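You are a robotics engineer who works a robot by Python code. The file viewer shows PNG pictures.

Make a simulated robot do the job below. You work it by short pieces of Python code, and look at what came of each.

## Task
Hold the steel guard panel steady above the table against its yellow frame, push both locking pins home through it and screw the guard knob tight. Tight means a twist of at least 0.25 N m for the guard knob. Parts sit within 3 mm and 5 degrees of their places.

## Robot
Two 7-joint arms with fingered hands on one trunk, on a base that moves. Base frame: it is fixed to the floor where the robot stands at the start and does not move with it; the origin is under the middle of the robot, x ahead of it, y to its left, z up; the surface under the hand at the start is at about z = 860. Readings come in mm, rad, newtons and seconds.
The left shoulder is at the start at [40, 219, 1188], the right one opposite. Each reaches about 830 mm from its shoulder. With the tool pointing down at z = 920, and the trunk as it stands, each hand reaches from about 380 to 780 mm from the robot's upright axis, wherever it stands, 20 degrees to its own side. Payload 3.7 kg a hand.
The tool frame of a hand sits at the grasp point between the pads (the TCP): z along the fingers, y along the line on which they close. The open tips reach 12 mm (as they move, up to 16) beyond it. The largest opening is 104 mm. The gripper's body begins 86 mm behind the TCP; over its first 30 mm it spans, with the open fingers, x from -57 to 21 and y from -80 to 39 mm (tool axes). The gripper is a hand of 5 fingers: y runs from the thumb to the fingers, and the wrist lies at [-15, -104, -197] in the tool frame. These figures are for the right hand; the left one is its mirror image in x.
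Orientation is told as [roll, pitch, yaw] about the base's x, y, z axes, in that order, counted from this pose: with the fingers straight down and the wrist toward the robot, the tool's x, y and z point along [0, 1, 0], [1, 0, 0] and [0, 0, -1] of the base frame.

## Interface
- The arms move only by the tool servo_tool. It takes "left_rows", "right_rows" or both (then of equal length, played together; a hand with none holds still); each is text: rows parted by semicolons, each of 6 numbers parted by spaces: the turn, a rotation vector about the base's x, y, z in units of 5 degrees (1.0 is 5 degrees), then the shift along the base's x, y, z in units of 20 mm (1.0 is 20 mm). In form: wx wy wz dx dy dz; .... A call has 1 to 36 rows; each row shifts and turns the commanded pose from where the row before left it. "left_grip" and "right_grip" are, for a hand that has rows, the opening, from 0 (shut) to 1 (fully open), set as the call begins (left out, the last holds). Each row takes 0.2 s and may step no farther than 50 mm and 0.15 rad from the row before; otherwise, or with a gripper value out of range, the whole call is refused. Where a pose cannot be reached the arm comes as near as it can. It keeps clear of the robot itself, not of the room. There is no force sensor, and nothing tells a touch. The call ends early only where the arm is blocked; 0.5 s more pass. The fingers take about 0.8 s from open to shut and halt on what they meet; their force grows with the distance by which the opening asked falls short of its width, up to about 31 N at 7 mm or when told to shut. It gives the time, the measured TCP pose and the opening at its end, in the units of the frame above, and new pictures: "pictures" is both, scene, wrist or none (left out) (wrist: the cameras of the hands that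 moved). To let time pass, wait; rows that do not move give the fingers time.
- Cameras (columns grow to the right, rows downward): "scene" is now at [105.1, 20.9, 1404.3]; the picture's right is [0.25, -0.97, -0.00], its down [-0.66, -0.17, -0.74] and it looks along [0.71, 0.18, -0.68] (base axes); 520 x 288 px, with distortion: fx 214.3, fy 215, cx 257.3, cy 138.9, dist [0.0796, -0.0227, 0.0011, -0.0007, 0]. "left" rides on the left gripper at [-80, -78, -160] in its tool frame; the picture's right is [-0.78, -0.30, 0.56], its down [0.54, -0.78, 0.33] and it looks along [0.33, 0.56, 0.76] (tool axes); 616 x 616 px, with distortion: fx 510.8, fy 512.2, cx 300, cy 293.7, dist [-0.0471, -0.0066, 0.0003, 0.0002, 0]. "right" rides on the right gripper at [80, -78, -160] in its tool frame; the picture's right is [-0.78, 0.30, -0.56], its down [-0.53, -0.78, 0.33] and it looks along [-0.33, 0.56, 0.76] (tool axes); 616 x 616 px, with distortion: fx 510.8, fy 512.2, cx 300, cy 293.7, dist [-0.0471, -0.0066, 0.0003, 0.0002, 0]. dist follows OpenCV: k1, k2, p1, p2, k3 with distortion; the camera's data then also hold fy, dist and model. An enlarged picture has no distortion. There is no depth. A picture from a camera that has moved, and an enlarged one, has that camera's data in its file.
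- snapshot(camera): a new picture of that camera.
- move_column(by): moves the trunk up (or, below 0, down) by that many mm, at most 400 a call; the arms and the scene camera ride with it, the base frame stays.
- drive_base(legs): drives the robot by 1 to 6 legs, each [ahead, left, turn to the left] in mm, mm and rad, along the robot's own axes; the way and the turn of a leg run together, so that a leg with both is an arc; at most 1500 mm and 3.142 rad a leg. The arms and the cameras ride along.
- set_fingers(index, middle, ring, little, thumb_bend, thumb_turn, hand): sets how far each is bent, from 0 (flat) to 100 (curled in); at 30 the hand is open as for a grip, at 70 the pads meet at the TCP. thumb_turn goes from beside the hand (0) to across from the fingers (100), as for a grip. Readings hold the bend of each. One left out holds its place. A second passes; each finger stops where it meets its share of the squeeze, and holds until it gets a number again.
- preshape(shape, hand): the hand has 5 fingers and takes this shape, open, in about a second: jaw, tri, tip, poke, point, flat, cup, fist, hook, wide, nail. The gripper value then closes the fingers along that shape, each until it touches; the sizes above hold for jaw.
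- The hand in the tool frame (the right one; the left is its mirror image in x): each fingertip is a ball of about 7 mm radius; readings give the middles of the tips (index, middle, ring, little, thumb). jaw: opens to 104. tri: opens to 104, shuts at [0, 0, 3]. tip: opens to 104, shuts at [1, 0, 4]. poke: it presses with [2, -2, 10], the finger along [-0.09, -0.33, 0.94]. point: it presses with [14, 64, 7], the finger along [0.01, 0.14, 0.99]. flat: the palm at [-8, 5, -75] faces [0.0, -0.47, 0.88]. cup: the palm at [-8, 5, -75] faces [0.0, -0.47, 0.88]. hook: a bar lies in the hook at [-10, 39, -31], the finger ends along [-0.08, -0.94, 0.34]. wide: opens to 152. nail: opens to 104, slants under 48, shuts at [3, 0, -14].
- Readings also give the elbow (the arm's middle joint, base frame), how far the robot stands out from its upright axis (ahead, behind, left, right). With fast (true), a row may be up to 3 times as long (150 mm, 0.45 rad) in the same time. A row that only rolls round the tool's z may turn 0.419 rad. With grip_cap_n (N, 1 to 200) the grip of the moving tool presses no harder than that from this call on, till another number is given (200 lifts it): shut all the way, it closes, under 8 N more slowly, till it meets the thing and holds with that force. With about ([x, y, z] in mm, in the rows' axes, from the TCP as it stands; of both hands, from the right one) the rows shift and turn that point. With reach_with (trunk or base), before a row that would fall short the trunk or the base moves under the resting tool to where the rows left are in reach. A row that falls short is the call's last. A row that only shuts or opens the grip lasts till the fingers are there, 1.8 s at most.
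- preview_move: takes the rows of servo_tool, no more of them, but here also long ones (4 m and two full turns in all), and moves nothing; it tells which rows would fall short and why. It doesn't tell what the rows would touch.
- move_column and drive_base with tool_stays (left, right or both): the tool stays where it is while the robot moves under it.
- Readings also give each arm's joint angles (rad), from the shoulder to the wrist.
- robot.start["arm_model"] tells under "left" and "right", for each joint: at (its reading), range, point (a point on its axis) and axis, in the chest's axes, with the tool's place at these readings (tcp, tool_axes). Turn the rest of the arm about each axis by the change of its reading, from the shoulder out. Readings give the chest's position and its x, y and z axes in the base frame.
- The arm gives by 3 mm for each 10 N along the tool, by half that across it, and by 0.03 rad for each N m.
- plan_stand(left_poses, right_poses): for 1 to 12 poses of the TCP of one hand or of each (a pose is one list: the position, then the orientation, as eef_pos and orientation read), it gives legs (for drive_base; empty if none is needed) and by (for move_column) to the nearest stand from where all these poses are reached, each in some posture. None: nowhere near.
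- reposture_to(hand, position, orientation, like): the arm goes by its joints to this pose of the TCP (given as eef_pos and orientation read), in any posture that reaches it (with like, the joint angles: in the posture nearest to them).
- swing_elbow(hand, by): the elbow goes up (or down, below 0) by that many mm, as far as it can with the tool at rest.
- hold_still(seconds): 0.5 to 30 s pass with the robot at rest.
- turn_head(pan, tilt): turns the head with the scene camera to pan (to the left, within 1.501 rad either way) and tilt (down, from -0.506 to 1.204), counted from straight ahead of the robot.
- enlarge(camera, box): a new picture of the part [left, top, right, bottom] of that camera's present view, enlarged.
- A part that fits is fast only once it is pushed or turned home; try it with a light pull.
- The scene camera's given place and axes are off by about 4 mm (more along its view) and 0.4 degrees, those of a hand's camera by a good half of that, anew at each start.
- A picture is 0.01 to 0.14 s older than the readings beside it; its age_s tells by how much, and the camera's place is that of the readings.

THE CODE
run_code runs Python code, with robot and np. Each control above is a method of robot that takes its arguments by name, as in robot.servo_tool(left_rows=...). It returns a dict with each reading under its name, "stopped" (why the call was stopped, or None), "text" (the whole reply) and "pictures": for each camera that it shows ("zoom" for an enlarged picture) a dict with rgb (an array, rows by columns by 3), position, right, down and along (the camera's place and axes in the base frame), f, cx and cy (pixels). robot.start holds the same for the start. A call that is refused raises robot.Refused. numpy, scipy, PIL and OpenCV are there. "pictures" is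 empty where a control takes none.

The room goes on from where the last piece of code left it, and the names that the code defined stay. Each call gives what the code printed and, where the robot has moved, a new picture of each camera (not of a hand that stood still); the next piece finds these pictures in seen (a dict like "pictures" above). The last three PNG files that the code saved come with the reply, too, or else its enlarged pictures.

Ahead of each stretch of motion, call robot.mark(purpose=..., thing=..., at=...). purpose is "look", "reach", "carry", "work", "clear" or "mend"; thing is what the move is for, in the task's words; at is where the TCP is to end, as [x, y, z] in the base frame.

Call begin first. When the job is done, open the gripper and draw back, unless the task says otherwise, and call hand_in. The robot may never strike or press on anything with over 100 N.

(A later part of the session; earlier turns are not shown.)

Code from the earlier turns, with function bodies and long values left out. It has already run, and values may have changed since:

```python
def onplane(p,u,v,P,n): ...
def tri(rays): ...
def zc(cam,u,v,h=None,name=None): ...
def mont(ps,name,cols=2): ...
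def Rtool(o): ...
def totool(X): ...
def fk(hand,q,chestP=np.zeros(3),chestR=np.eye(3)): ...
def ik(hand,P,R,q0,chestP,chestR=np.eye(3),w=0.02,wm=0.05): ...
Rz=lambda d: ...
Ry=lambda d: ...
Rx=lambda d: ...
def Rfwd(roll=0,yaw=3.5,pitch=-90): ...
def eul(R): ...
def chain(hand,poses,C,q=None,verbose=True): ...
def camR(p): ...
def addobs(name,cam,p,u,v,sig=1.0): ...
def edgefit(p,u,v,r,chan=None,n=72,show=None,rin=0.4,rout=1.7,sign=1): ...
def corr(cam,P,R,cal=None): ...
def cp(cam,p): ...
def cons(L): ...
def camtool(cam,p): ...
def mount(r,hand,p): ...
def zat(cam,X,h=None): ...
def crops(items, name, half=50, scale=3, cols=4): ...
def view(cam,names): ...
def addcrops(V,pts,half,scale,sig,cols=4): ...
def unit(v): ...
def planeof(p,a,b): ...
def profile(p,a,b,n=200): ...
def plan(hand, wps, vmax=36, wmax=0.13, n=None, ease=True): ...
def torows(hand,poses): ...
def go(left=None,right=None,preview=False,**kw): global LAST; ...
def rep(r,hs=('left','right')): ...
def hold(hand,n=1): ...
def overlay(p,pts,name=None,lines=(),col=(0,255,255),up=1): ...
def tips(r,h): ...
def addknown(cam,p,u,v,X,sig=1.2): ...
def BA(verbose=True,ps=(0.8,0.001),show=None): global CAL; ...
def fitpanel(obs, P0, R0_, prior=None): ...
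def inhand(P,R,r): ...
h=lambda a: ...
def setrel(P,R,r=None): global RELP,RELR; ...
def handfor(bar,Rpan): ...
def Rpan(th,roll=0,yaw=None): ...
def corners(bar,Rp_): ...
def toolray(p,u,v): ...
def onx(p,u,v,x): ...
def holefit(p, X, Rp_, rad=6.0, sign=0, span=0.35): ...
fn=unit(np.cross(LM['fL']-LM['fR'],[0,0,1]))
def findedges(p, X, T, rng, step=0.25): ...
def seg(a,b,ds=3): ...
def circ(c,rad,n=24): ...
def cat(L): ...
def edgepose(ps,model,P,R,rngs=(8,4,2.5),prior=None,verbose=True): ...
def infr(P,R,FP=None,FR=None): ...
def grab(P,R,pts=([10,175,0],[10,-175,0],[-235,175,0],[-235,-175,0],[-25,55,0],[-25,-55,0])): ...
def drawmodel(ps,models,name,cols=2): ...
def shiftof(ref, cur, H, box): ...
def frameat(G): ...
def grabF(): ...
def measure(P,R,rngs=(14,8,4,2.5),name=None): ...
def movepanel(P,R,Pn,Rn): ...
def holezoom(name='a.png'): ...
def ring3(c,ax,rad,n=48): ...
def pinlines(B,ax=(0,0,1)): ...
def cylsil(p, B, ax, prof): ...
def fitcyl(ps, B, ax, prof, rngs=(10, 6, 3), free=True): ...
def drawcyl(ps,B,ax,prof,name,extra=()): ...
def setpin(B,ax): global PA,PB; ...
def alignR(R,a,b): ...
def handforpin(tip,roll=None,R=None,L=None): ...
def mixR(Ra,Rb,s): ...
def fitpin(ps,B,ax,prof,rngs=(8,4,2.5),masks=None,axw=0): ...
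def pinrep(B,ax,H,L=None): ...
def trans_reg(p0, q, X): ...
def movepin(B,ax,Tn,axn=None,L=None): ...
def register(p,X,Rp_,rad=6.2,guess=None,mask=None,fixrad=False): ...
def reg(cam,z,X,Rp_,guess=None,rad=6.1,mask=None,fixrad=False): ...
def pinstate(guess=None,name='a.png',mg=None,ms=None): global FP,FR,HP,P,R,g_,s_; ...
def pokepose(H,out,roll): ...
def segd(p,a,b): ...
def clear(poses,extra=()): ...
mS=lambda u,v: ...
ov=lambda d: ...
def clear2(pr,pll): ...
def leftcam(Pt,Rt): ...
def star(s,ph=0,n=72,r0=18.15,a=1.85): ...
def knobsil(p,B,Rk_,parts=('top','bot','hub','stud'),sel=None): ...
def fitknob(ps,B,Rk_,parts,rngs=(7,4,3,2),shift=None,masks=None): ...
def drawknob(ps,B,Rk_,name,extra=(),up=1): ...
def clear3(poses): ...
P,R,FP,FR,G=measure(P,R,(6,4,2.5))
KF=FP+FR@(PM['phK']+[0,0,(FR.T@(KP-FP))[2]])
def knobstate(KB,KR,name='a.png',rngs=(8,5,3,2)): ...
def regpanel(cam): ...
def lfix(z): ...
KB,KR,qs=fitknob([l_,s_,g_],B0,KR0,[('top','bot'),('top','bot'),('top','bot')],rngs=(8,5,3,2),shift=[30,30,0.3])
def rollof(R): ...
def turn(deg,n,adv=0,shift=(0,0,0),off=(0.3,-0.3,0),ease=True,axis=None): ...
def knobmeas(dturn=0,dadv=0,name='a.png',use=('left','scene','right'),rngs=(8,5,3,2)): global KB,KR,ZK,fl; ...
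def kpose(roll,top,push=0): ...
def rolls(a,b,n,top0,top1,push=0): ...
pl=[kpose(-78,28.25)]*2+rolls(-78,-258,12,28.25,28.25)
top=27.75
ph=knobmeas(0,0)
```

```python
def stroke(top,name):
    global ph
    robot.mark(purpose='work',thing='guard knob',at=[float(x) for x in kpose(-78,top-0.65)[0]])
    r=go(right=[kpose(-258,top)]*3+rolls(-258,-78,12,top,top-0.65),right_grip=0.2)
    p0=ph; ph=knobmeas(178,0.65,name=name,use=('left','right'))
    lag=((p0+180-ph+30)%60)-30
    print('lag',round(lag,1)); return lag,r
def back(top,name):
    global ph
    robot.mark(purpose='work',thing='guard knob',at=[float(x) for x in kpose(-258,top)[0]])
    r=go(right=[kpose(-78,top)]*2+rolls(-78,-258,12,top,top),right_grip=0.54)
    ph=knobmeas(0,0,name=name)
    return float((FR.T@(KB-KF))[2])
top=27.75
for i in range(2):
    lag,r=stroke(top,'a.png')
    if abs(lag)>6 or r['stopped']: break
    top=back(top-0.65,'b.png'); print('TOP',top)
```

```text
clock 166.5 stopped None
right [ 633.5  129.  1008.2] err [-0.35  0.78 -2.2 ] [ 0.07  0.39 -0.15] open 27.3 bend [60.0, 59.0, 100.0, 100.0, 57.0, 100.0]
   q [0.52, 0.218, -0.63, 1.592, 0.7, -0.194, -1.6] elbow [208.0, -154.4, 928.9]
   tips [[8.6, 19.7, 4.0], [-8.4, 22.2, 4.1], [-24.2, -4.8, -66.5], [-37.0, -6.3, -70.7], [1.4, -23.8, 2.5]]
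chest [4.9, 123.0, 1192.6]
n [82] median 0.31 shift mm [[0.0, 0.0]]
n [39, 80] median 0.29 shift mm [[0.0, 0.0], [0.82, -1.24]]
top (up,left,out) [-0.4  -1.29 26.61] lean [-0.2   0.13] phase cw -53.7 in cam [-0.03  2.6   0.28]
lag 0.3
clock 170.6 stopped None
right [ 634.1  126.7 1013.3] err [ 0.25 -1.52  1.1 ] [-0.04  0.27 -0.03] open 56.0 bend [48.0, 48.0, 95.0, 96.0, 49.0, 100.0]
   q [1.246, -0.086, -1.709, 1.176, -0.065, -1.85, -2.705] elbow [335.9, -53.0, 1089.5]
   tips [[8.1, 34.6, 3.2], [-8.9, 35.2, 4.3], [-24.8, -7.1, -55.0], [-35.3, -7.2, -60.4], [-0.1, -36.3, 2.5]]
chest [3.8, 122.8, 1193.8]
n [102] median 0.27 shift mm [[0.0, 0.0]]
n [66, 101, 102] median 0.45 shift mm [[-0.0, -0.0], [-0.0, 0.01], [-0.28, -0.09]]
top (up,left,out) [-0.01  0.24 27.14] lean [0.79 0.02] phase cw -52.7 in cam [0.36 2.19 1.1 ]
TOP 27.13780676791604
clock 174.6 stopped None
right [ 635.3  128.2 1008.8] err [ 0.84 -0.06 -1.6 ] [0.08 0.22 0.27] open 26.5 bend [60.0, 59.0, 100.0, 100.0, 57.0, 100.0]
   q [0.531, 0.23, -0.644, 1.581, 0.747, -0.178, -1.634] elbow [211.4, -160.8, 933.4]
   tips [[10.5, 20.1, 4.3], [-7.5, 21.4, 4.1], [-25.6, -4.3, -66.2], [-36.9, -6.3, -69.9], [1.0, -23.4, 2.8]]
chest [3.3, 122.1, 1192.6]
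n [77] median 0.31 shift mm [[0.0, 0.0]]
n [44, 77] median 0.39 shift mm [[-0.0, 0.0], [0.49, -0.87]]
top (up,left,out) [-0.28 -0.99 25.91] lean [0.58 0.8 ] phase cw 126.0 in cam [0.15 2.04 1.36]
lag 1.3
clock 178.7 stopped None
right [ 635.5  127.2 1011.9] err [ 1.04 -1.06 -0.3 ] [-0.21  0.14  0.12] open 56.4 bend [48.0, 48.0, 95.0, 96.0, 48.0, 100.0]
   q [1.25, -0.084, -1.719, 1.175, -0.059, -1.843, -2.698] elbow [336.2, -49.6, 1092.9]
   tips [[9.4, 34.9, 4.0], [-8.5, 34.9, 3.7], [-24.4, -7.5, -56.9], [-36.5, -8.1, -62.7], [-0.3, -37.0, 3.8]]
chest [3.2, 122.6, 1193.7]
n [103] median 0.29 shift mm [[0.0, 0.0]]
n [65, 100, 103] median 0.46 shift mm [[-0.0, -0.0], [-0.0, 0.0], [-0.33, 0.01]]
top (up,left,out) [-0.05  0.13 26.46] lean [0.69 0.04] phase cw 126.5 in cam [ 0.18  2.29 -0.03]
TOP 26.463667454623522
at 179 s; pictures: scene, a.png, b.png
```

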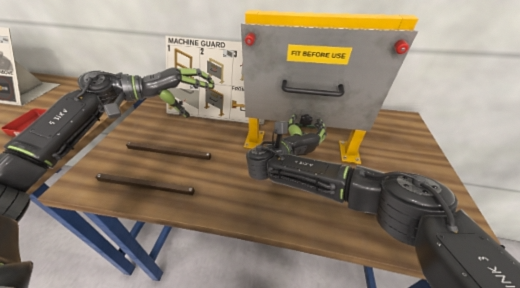

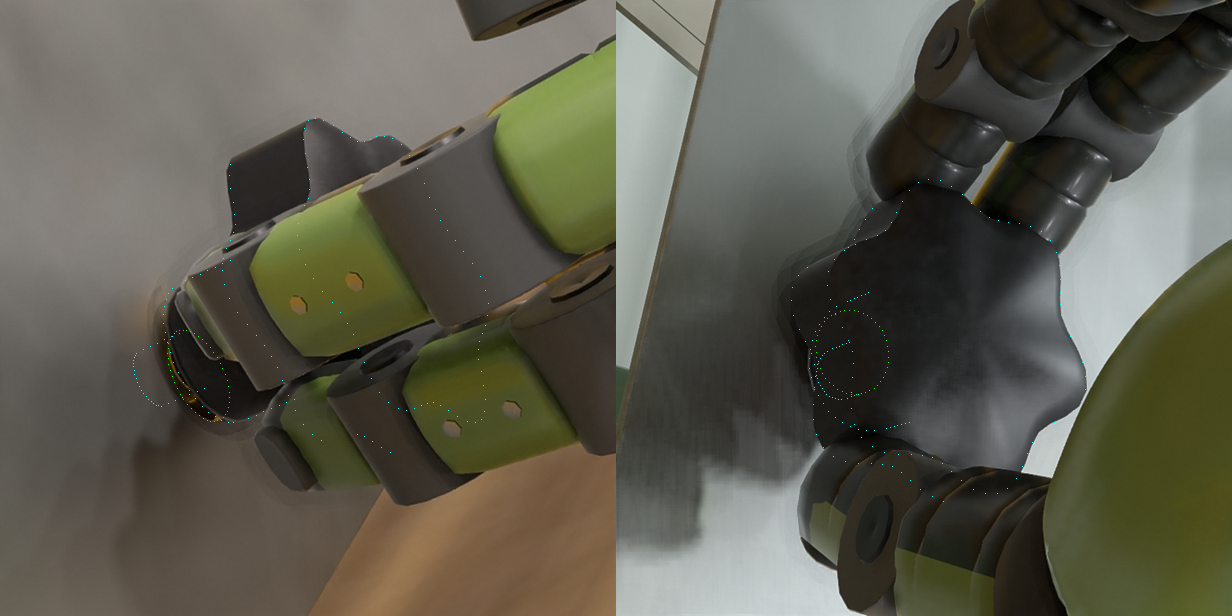

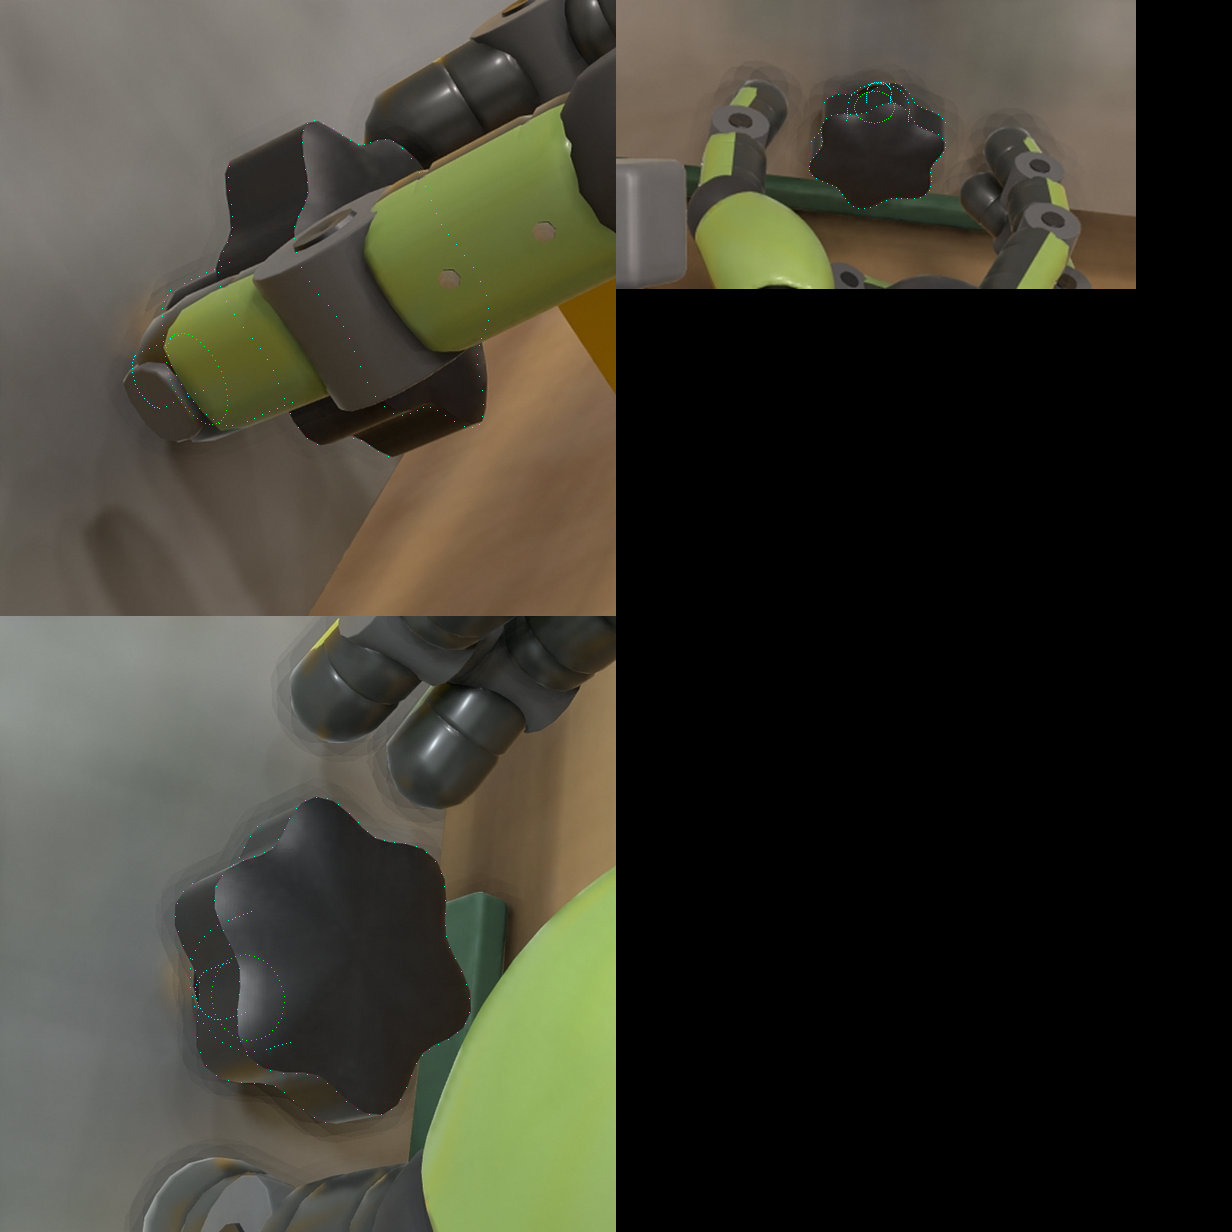

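```python
lag,r=stroke(top,'a.png')
z=zat('left',KF+fn*4,22)
from PIL import Image
Image.fromarray(z['rgb']).save('c.png')
```

```text
clock 182.8 stopped None
right [ 635.7  127.9 1007.6] err [ 0.57 -0.41 -2.8 ] [-0.09  0.04  0.35] open 27.6 bend [60.0, 59.0, 100.0, 100.0, 57.0, 100.0]
   q [0.529, 0.227, -0.642, 1.581, 0.747, -0.176, -1.642] elbow [211.2, -159.2, 933.1]
   tips [[9.4, 20.6, 4.1], [-8.7, 22.6, 3.6], [-25.0, -3.8, -66.0], [-36.7, -6.3, -71.1], [1.1, -24.9, 3.4]]
chest [4.5, 123.2, 1193.1]
n [83] median 0.25 shift mm [[0.0, 0.0]]
n [40, 81] median 0.27 shift mm [[0.0, 0.0], [-0.22, 0.34]]
top (up,left,out) [-0.    0.3  26.13] lean [-0.11  0.52] phase cw -54.4 in cam [-0.47  2.22 -0.48]
lag 0.9
at 183 s; pictures: scene, right, a.png, c.png
```

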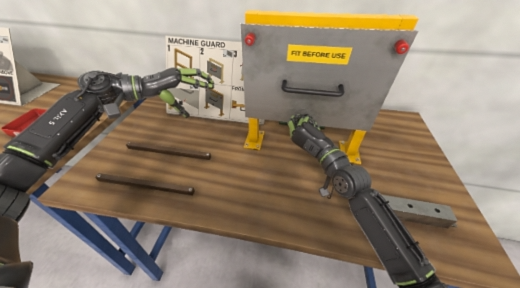

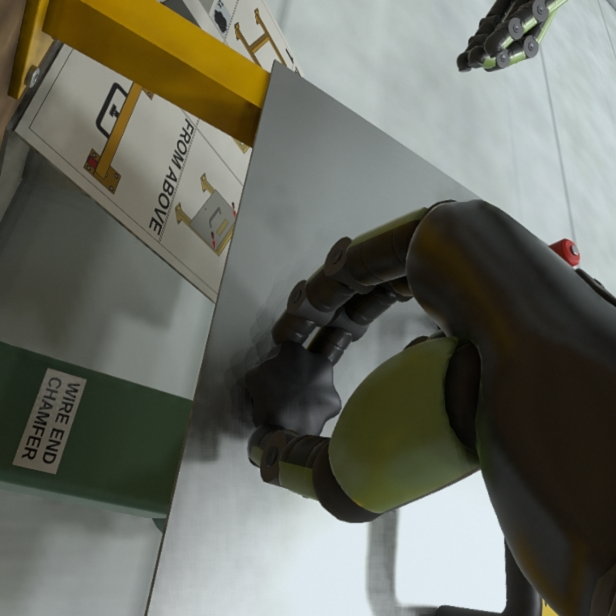

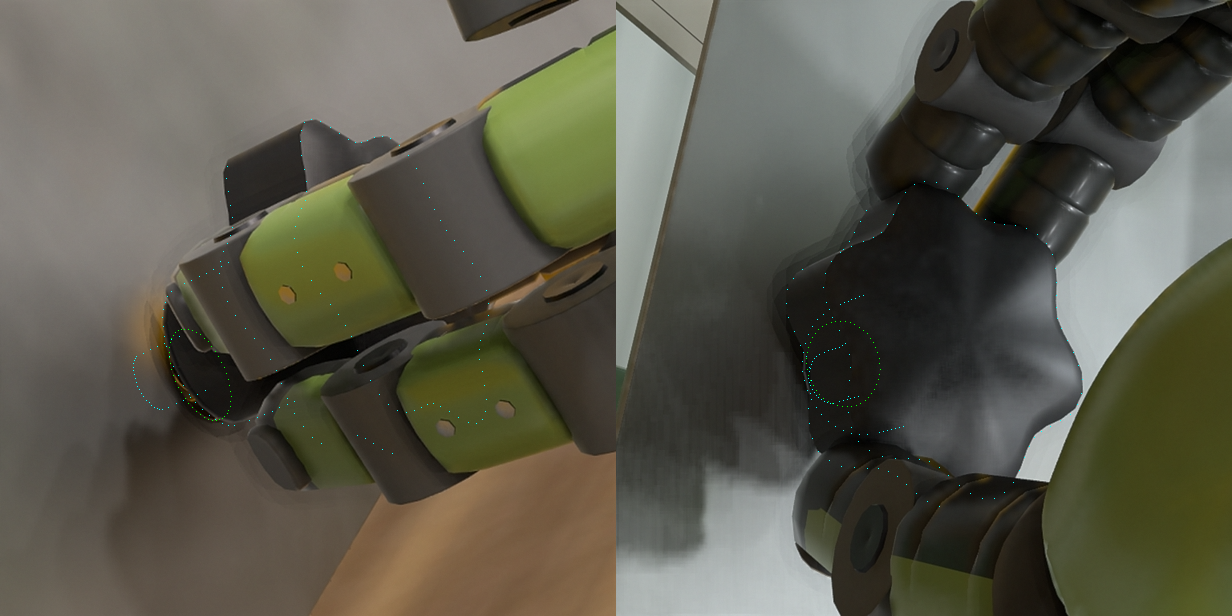

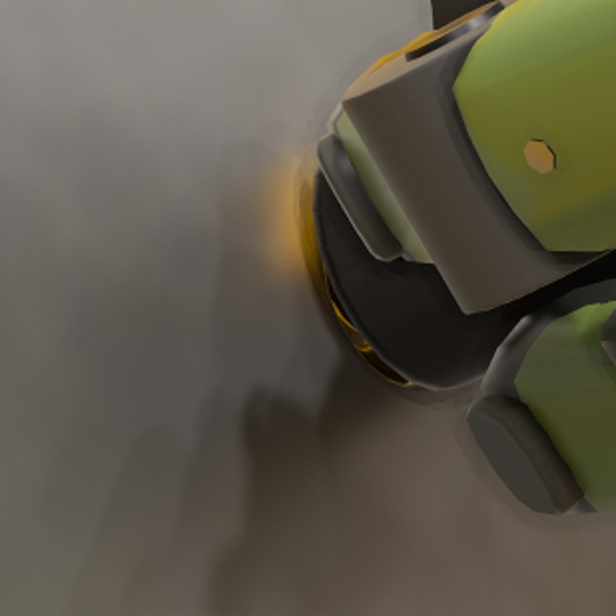

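```python
top=back(top-0.65,'b.png'); print('TOP',top)
if top>25.4:
    lag,r=stroke(top,'a.png')
    z=zat('left',KF+fn*4,22); Image.fromarray(z['rgb']).save('c.png')
```

```text
clock 186.8 stopped None
right [ 635.1  126.9 1011.7] err [-0.03 -1.41 -0.5 ] [-0.26  0.08 -0.06] open 56.3 bend [48.0, 48.0, 95.0, 96.0, 48.0, 100.0]
   q [1.248, -0.086, -1.714, 1.171, -0.061, -1.841, -2.705] elbow [334.7, -52.6, 1091.7]
   tips [[9.3, 35.4, 4.7], [-9.3, 35.8, 3.7], [-24.8, -6.4, -55.8], [-36.3, -7.6, -62.4], [-0.1, -36.0, 3.3]]
chest [3.8, 122.3, 1193.6]
n [103] median 0.27 shift mm [[0.0, 0.0]]
n [65, 99, 103] median 0.45 shift mm [[0.0, -0.0], [0.0, -0.0], [0.16, -0.18]]
top (up,left,out) [ 0.02  0.19 25.93] lean [0.58 0.09] phase cw -53.7 in cam [0.63 2.61 0.14]
TOP 25.930135725496715
clock 190.8 stopped None
right [ 637.1  129.  1009. ] err [ 1.44  0.66 -1.4 ] [0.42 0.18 0.26] open 25.8 bend [60.0, 59.0, 100.0, 100.0, 57.0, 100.0]
   q [0.534, 0.229, -0.642, 1.576, 0.75, -0.173, -1.634] elbow [211.3, -159.1, 933.9]
   tips [[8.7, 20.7, 3.9], [-7.8, 22.5, 3.5], [-24.9, -3.8, -66.1], [-36.9, -5.5, -70.3], [0.6, -23.2, 3.1]]
chest [3.9, 122.1, 1193.0]
n [83] median 0.33 shift mm [[0.0, 0.0]]
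n [48, 81] median 0.33 shift mm [[-0.0, 0.0], [0.54, -0.79]]
top (up,left,out) [-0.3  -0.9  25.02] lean [-0.38  0.73] phase cw 125.3 in cam [-0.11  1.59 -0.48]
lag 1.0
at 191 s; pictures: scene, b.png, a.png, c.png
```

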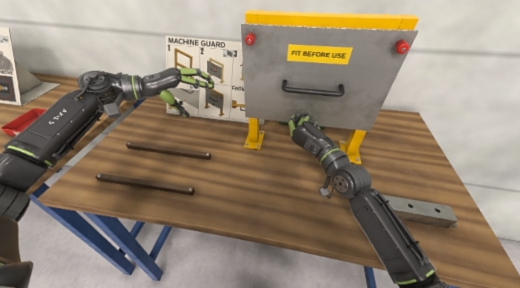

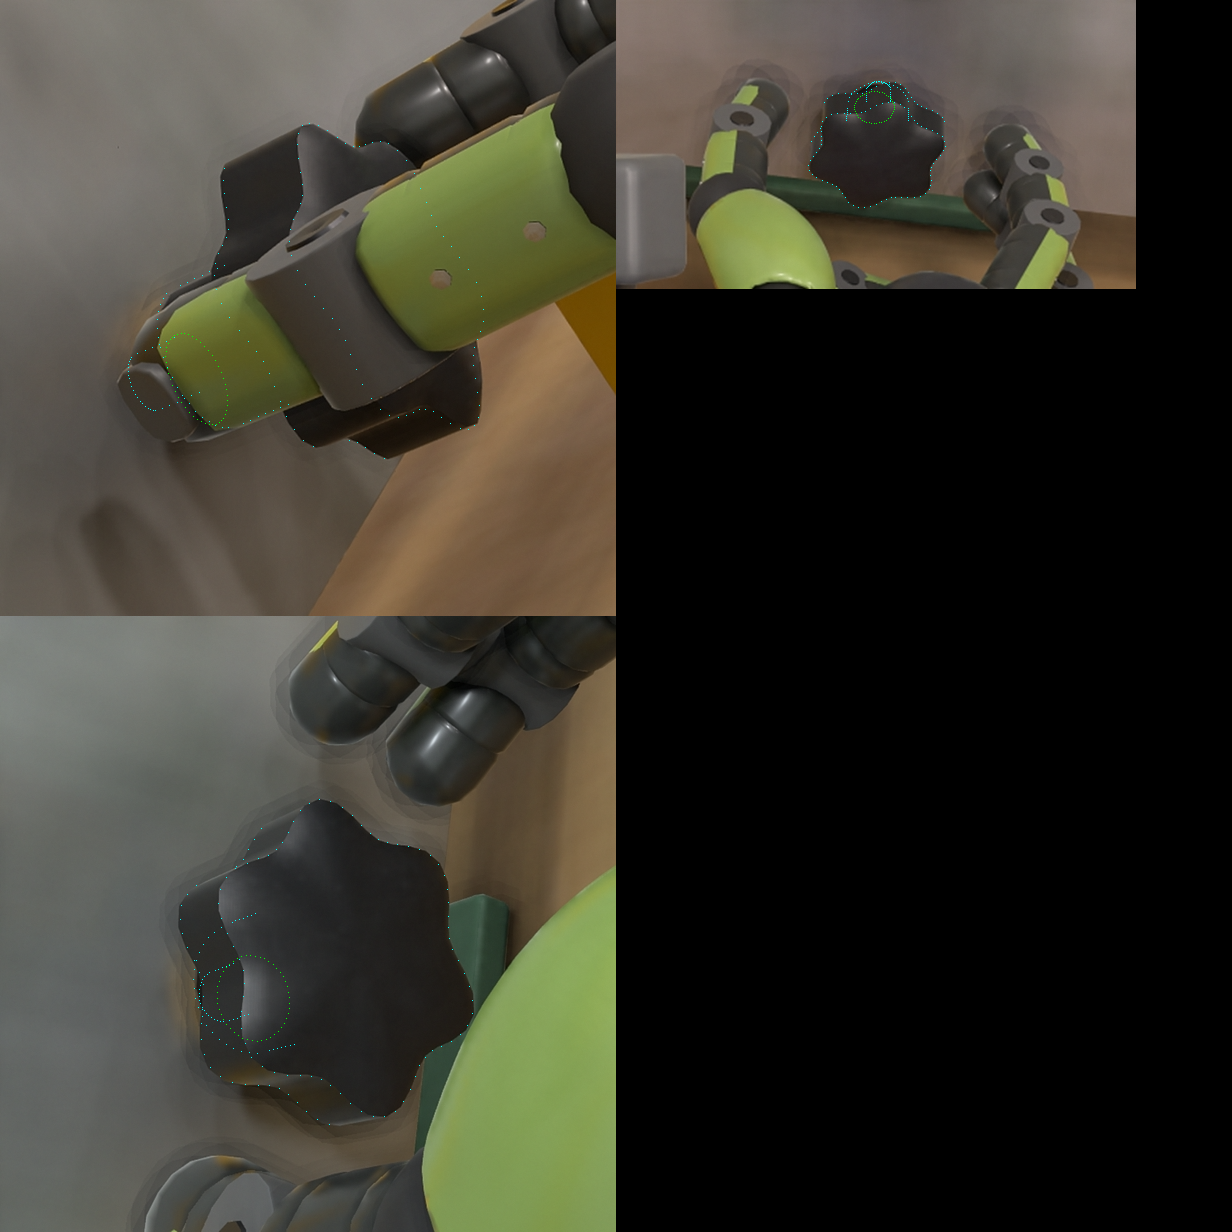

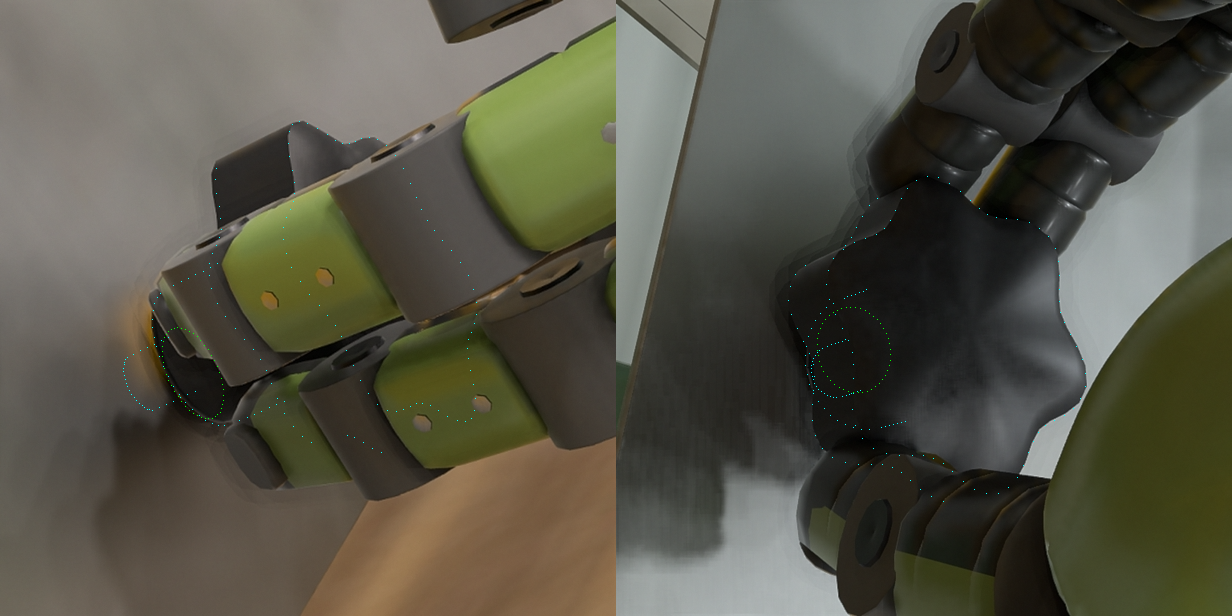

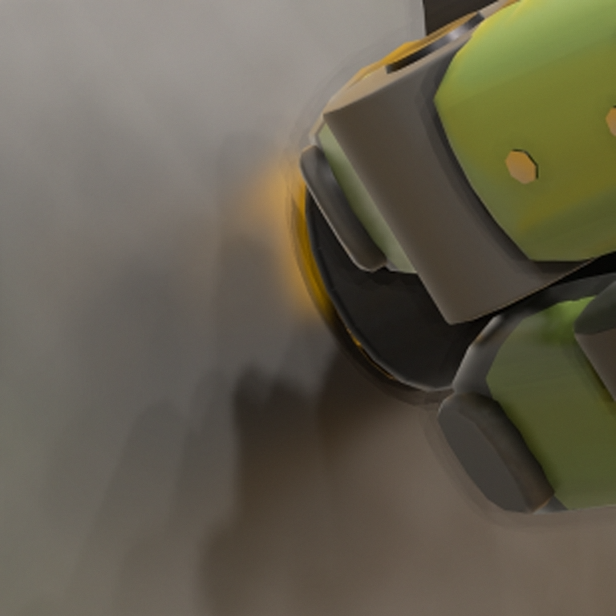

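```python
top=back(top-0.65,'b.png'); print('TOP',top)
PH0=ph
robot.mark(purpose='work',thing='guard knob',at=[float(x) for x in kpose(-78,top-0.62)[0]])
r=go(right=[kpose(-258,top)]*3+rolls(-258,-168,7,top,top-0.31),right_grip=0.2)
ph=knobmeas(89,0.31); print('lag',((PH0+90-ph+30)%60)-30)
```

```text
clock 195.1 stopped None
right [ 635.8  126.7 1011.7] err [ 0.14 -1.64 -0.5 ] [-0.02 -0.12 -0.11] open 56.1 bend [48.0, 48.0, 95.0, 96.0, 49.0, 100.0]
   q [1.251, -0.091, -1.717, 1.162, -0.058, -1.838, -2.697] elbow [335.7, -51.8, 1092.4]
   tips [[8.9, 35.1, 3.6], [-9.8, 35.0, 4.2], [-25.1, -7.3, -55.7], [-35.2, -7.4, -62.0], [0.3, -36.2, 2.6]]
chest [4.0, 122.5, 1192.7]
n [102] median 0.27 shift mm [[0.0, 0.0]]
n [62, 99, 103] median 0.4 shift mm [[-0.0, -0.0], [-0.0, 0.14], [-0.06, 0.01]]
top (up,left,out) [ 0.03  0.06 25.21] lean [0.57 0.26] phase cw 125.7 in cam [ 0.38  2.   -0.11]
TOP 25.207011214406904
clock 198.2 stopped None
right [ 637.3  126.9 1010.7] err [ 1.25 -1.46 -0.6 ] [ 0.17  0.32 -0.19] open 25.7 bend [59.0, 58.0, 100.0, 100.0, 57.0, 100.0]
   q [0.953, 0.171, -1.002, 1.602, 0.211, -1.323, -2.028] elbow [301.4, -137.7, 1020.4]
   tips [[9.7, 21.1, 4.0], [-8.9, 22.5, 3.8], [-24.5, -3.7, -66.3], [-37.0, -5.8, -70.4], [1.2, -23.4, 3.0]]
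chest [3.4, 120.6, 1193.9]
n [88] median 0.26 shift mm [[-0.0, 0.0]]
n [91, 62, 89] median 0.54 shift mm [[0.0, 0.0], [0.0, -0.0], [-0.03, 0.02]]
top (up,left,out) [-0.05  0.   24.93] lean [0.39 0.09] phase cw -144.7 in cam [0.41 1.38 0.77]
lag 0.334287781266994
at 198 s; pictures: scene, right, b.png, a.png
```

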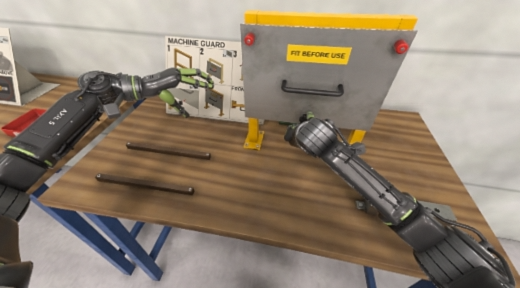

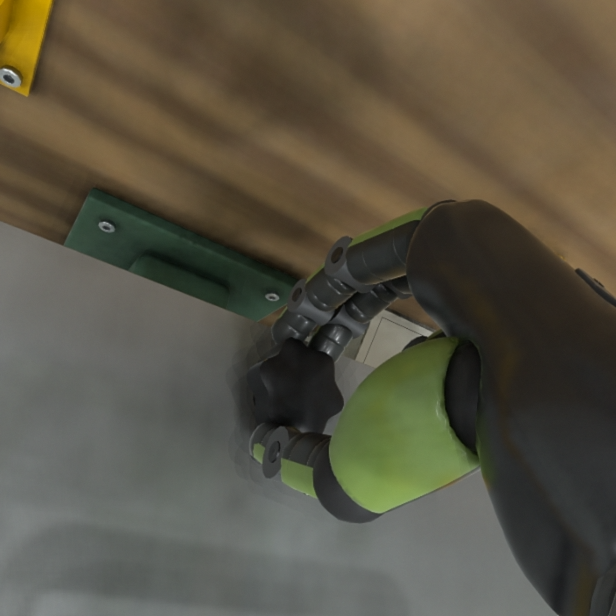

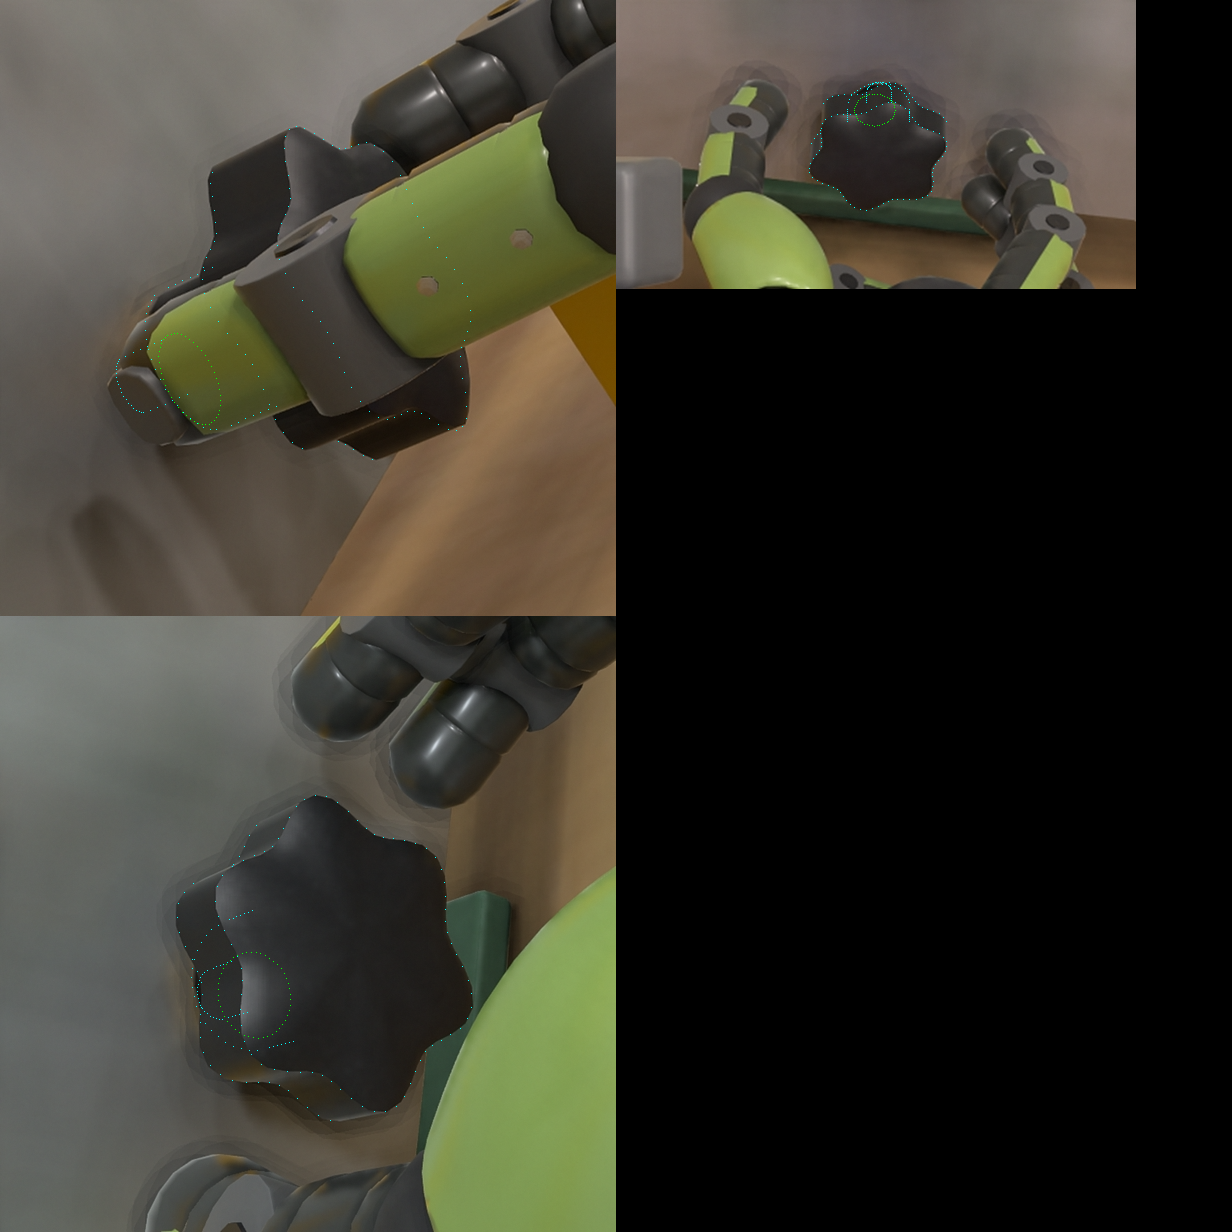

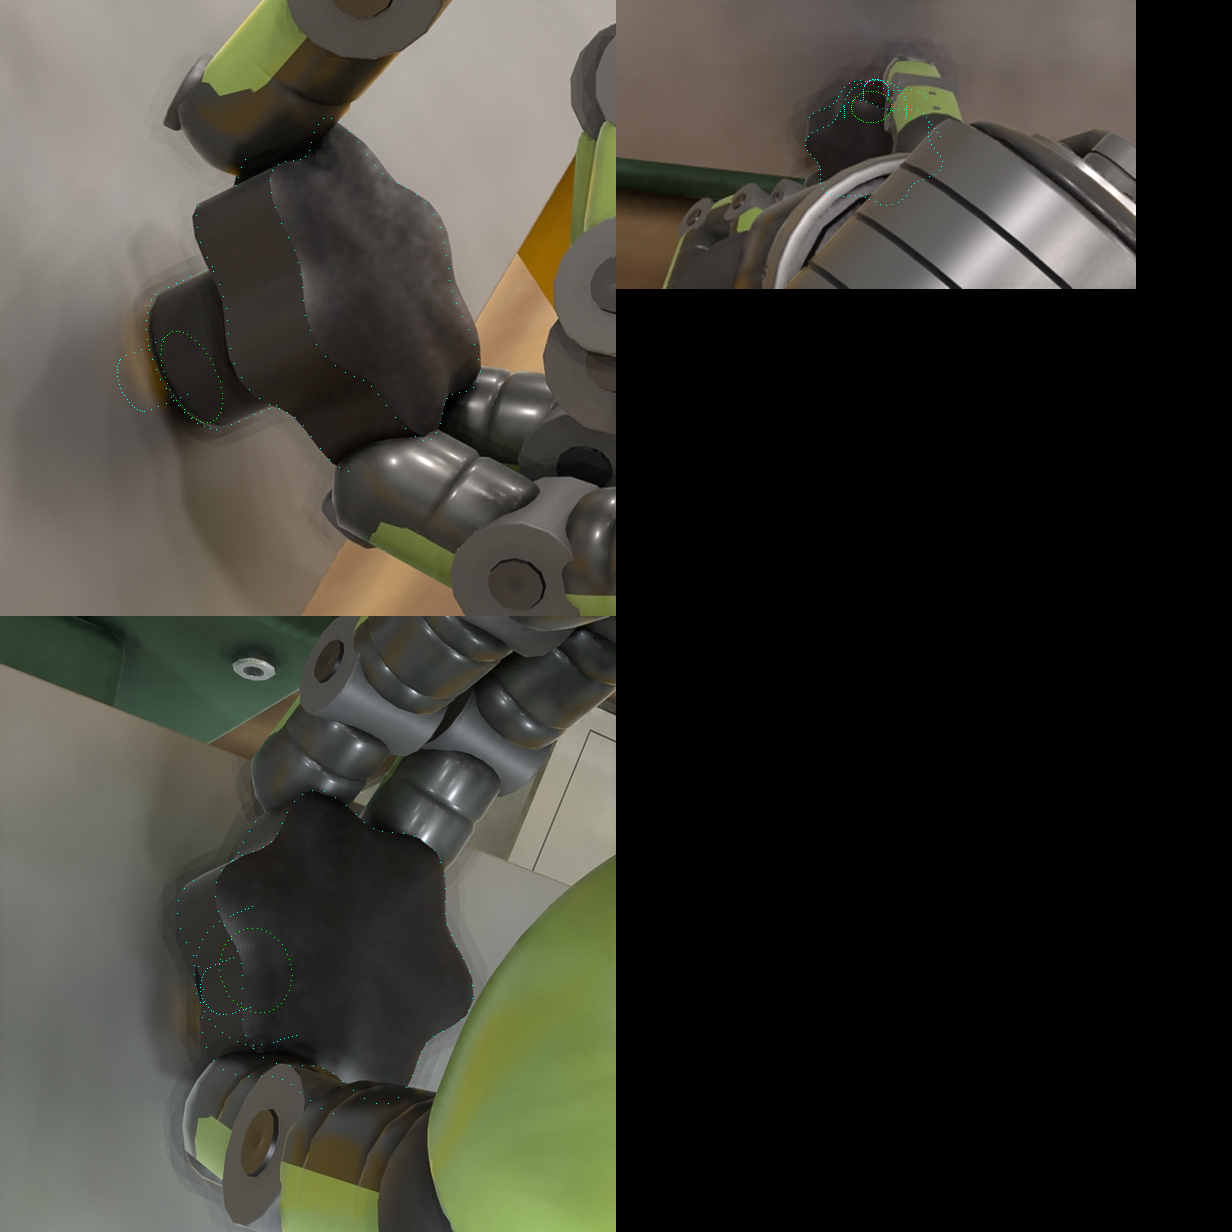

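```python
roll=-168; top=24.9
while roll<-78:
    r=go(right=rolls(roll,roll+45,4,top,top-0.155)); roll+=45; top-=0.155
    ph=knobmeas(45,0.155,use=('left','right')); lag=((PH0+roll+258-ph+30)%60)-30; print('roll',roll,'lag',lag)
    if abs(lag)>3: break
```

```text
clock 200.0 stopped None
right [ 637.9  126.4 1008.6] err [ 1.7  -1.97 -2.06] [-0.02  0.23  0.13] open 27.1 bend [59.0, 59.0, 100.0, 100.0, 57.0, 100.0]
   q [0.698, 0.225, -0.719, 1.676, 0.401, -0.822, -1.796] elbow [250.6, -159.5, 965.6]
   tips [[9.2, 21.3, 3.7], [-9.7, 22.1, 3.3], [-24.5, -3.7, -66.3], [-37.0, -5.8, -70.4], [2.0, -22.8, 3.2]]
chest [3.7, 120.3, 1193.5]
n [85] median 0.29 shift mm [[0.0, 0.0]]
n [78, 84] median 0.44 shift mm [[0.0, -0.0], [0.61, -0.45]]
top (up,left,out) [ 0.03 -0.9  24.71] lean [-0.09 -0.49] phase cw -96.0 in cam [0.25 1.46 0.71]
roll -123 lag -3.322929278526942
at 200 s; pictures: scene, right, a.png
```

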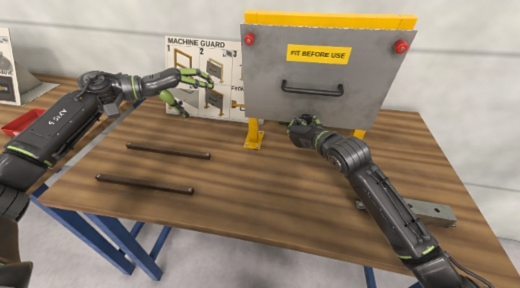

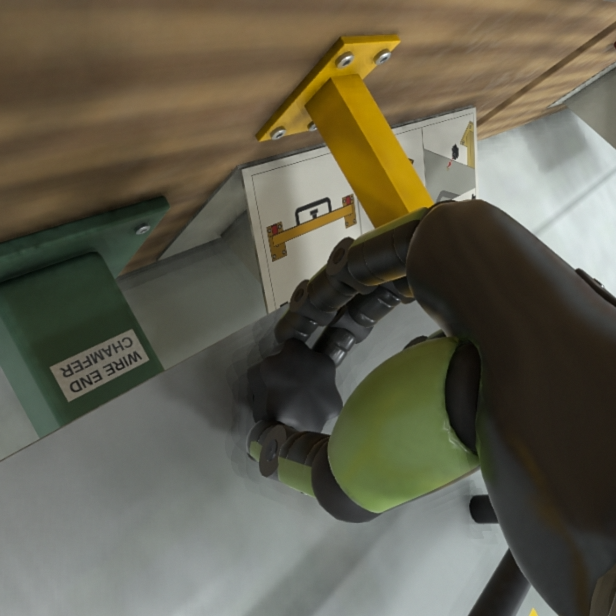

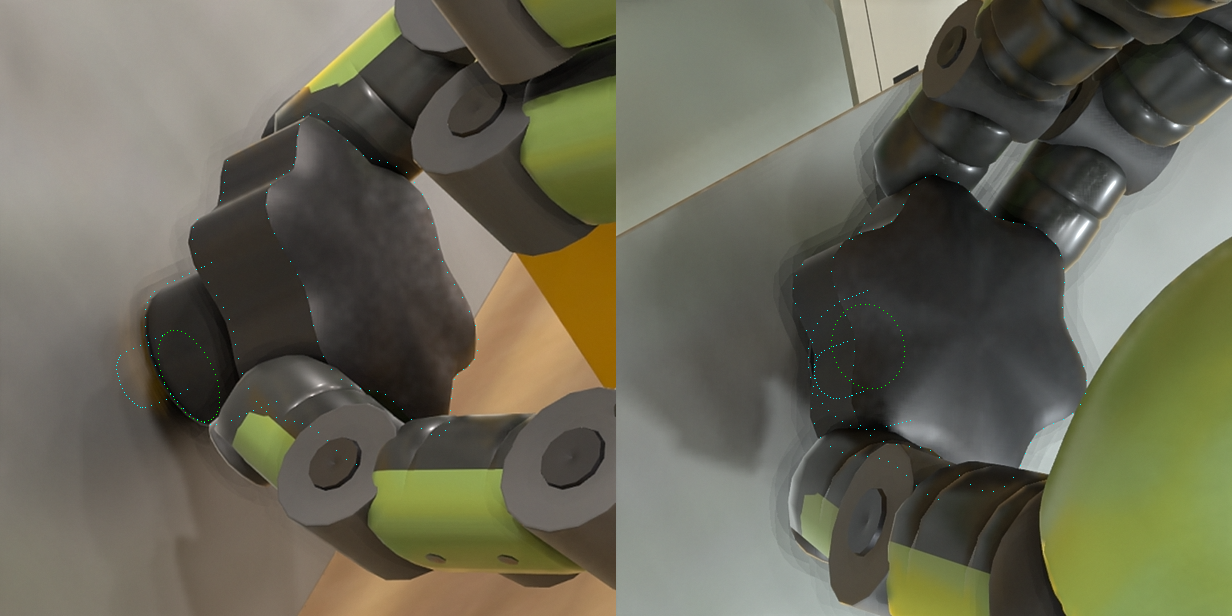

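```python
r=go(right=rolls(roll,roll+45,4,top,top-0.155)); roll+=45; top-=0.155
ph=knobmeas(43,0.155,use=('left','right')); lag=((PH0+roll+258-ph+30)%60)-30; print('roll',roll,'lag',lag)
if lag<4:
    top=back(top,'b.png'); print('TOP',top); roll=-258; PH0=ph
```

```text
clock 201.7 stopped None
right [ 638.   129.  1009.9] err [ 1.65  0.62 -0.5 ] [-0.11  0.37  0.31] open 27.1 bend [60.0, 59.0, 100.0, 100.0, 57.0, 100.0]
   q [0.536, 0.223, -0.639, 1.574, 0.756, -0.185, -1.648] elbow [210.1, -157.9, 934.2]
   tips [[9.1, 20.1, 3.7], [-7.1, 22.5, 3.8], [-24.5, -3.7, -66.3], [-37.0, -5.8, -70.4], [0.0, -23.2, 3.0]]
chest [3.5, 121.1, 1193.6]
n [79] median 0.23 shift mm [[0.0, 0.0]]
n [50, 80] median 0.28 shift mm [[0.0, 0.0], [-0.12, 0.18]]
top (up,left,out) [-0.05  0.13 24.83] lean [-0.15  0.63] phase cw -57.3 in cam [ 0.28  1.86 -0.84]
roll -78 lag 2.954965880349107
clock 206.3 stopped None
right [ 636.1  127.7 1010. ] err [-0.25 -0.68 -2.2 ] [ 0.02  0.21 -0.15] open 56.2 bend [48.0, 49.0, 95.0, 96.0, 48.0, 100.0]
   q [1.25, -0.091, -1.716, 1.161, -0.054, -1.84, -2.698] elbow [336.6, -49.2, 1091.2]
   tips [[8.6, 34.4, 3.8], [-8.0, 35.3, 3.9], [-25.3, -7.1, -55.3], [-36.3, -9.4, -61.6], [0.1, -36.2, 2.5]]
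chest [4.2, 122.7, 1192.0]
n [104] median 0.27 shift mm [[0.0, 0.0]]
n [61, 98, 104] median 0.4 shift mm [[-0.0, -0.0], [-0.0, 0.01], [0.08, -0.15]]
top (up,left,out) [-0.04  0.15 24.68] lean [0.46 0.09] phase cw -56.2 in cam [-0.71  1.69  0.12]
TOP 24.681375603673303
at 206 s; pictures: scene, right, a.png, b.png
```

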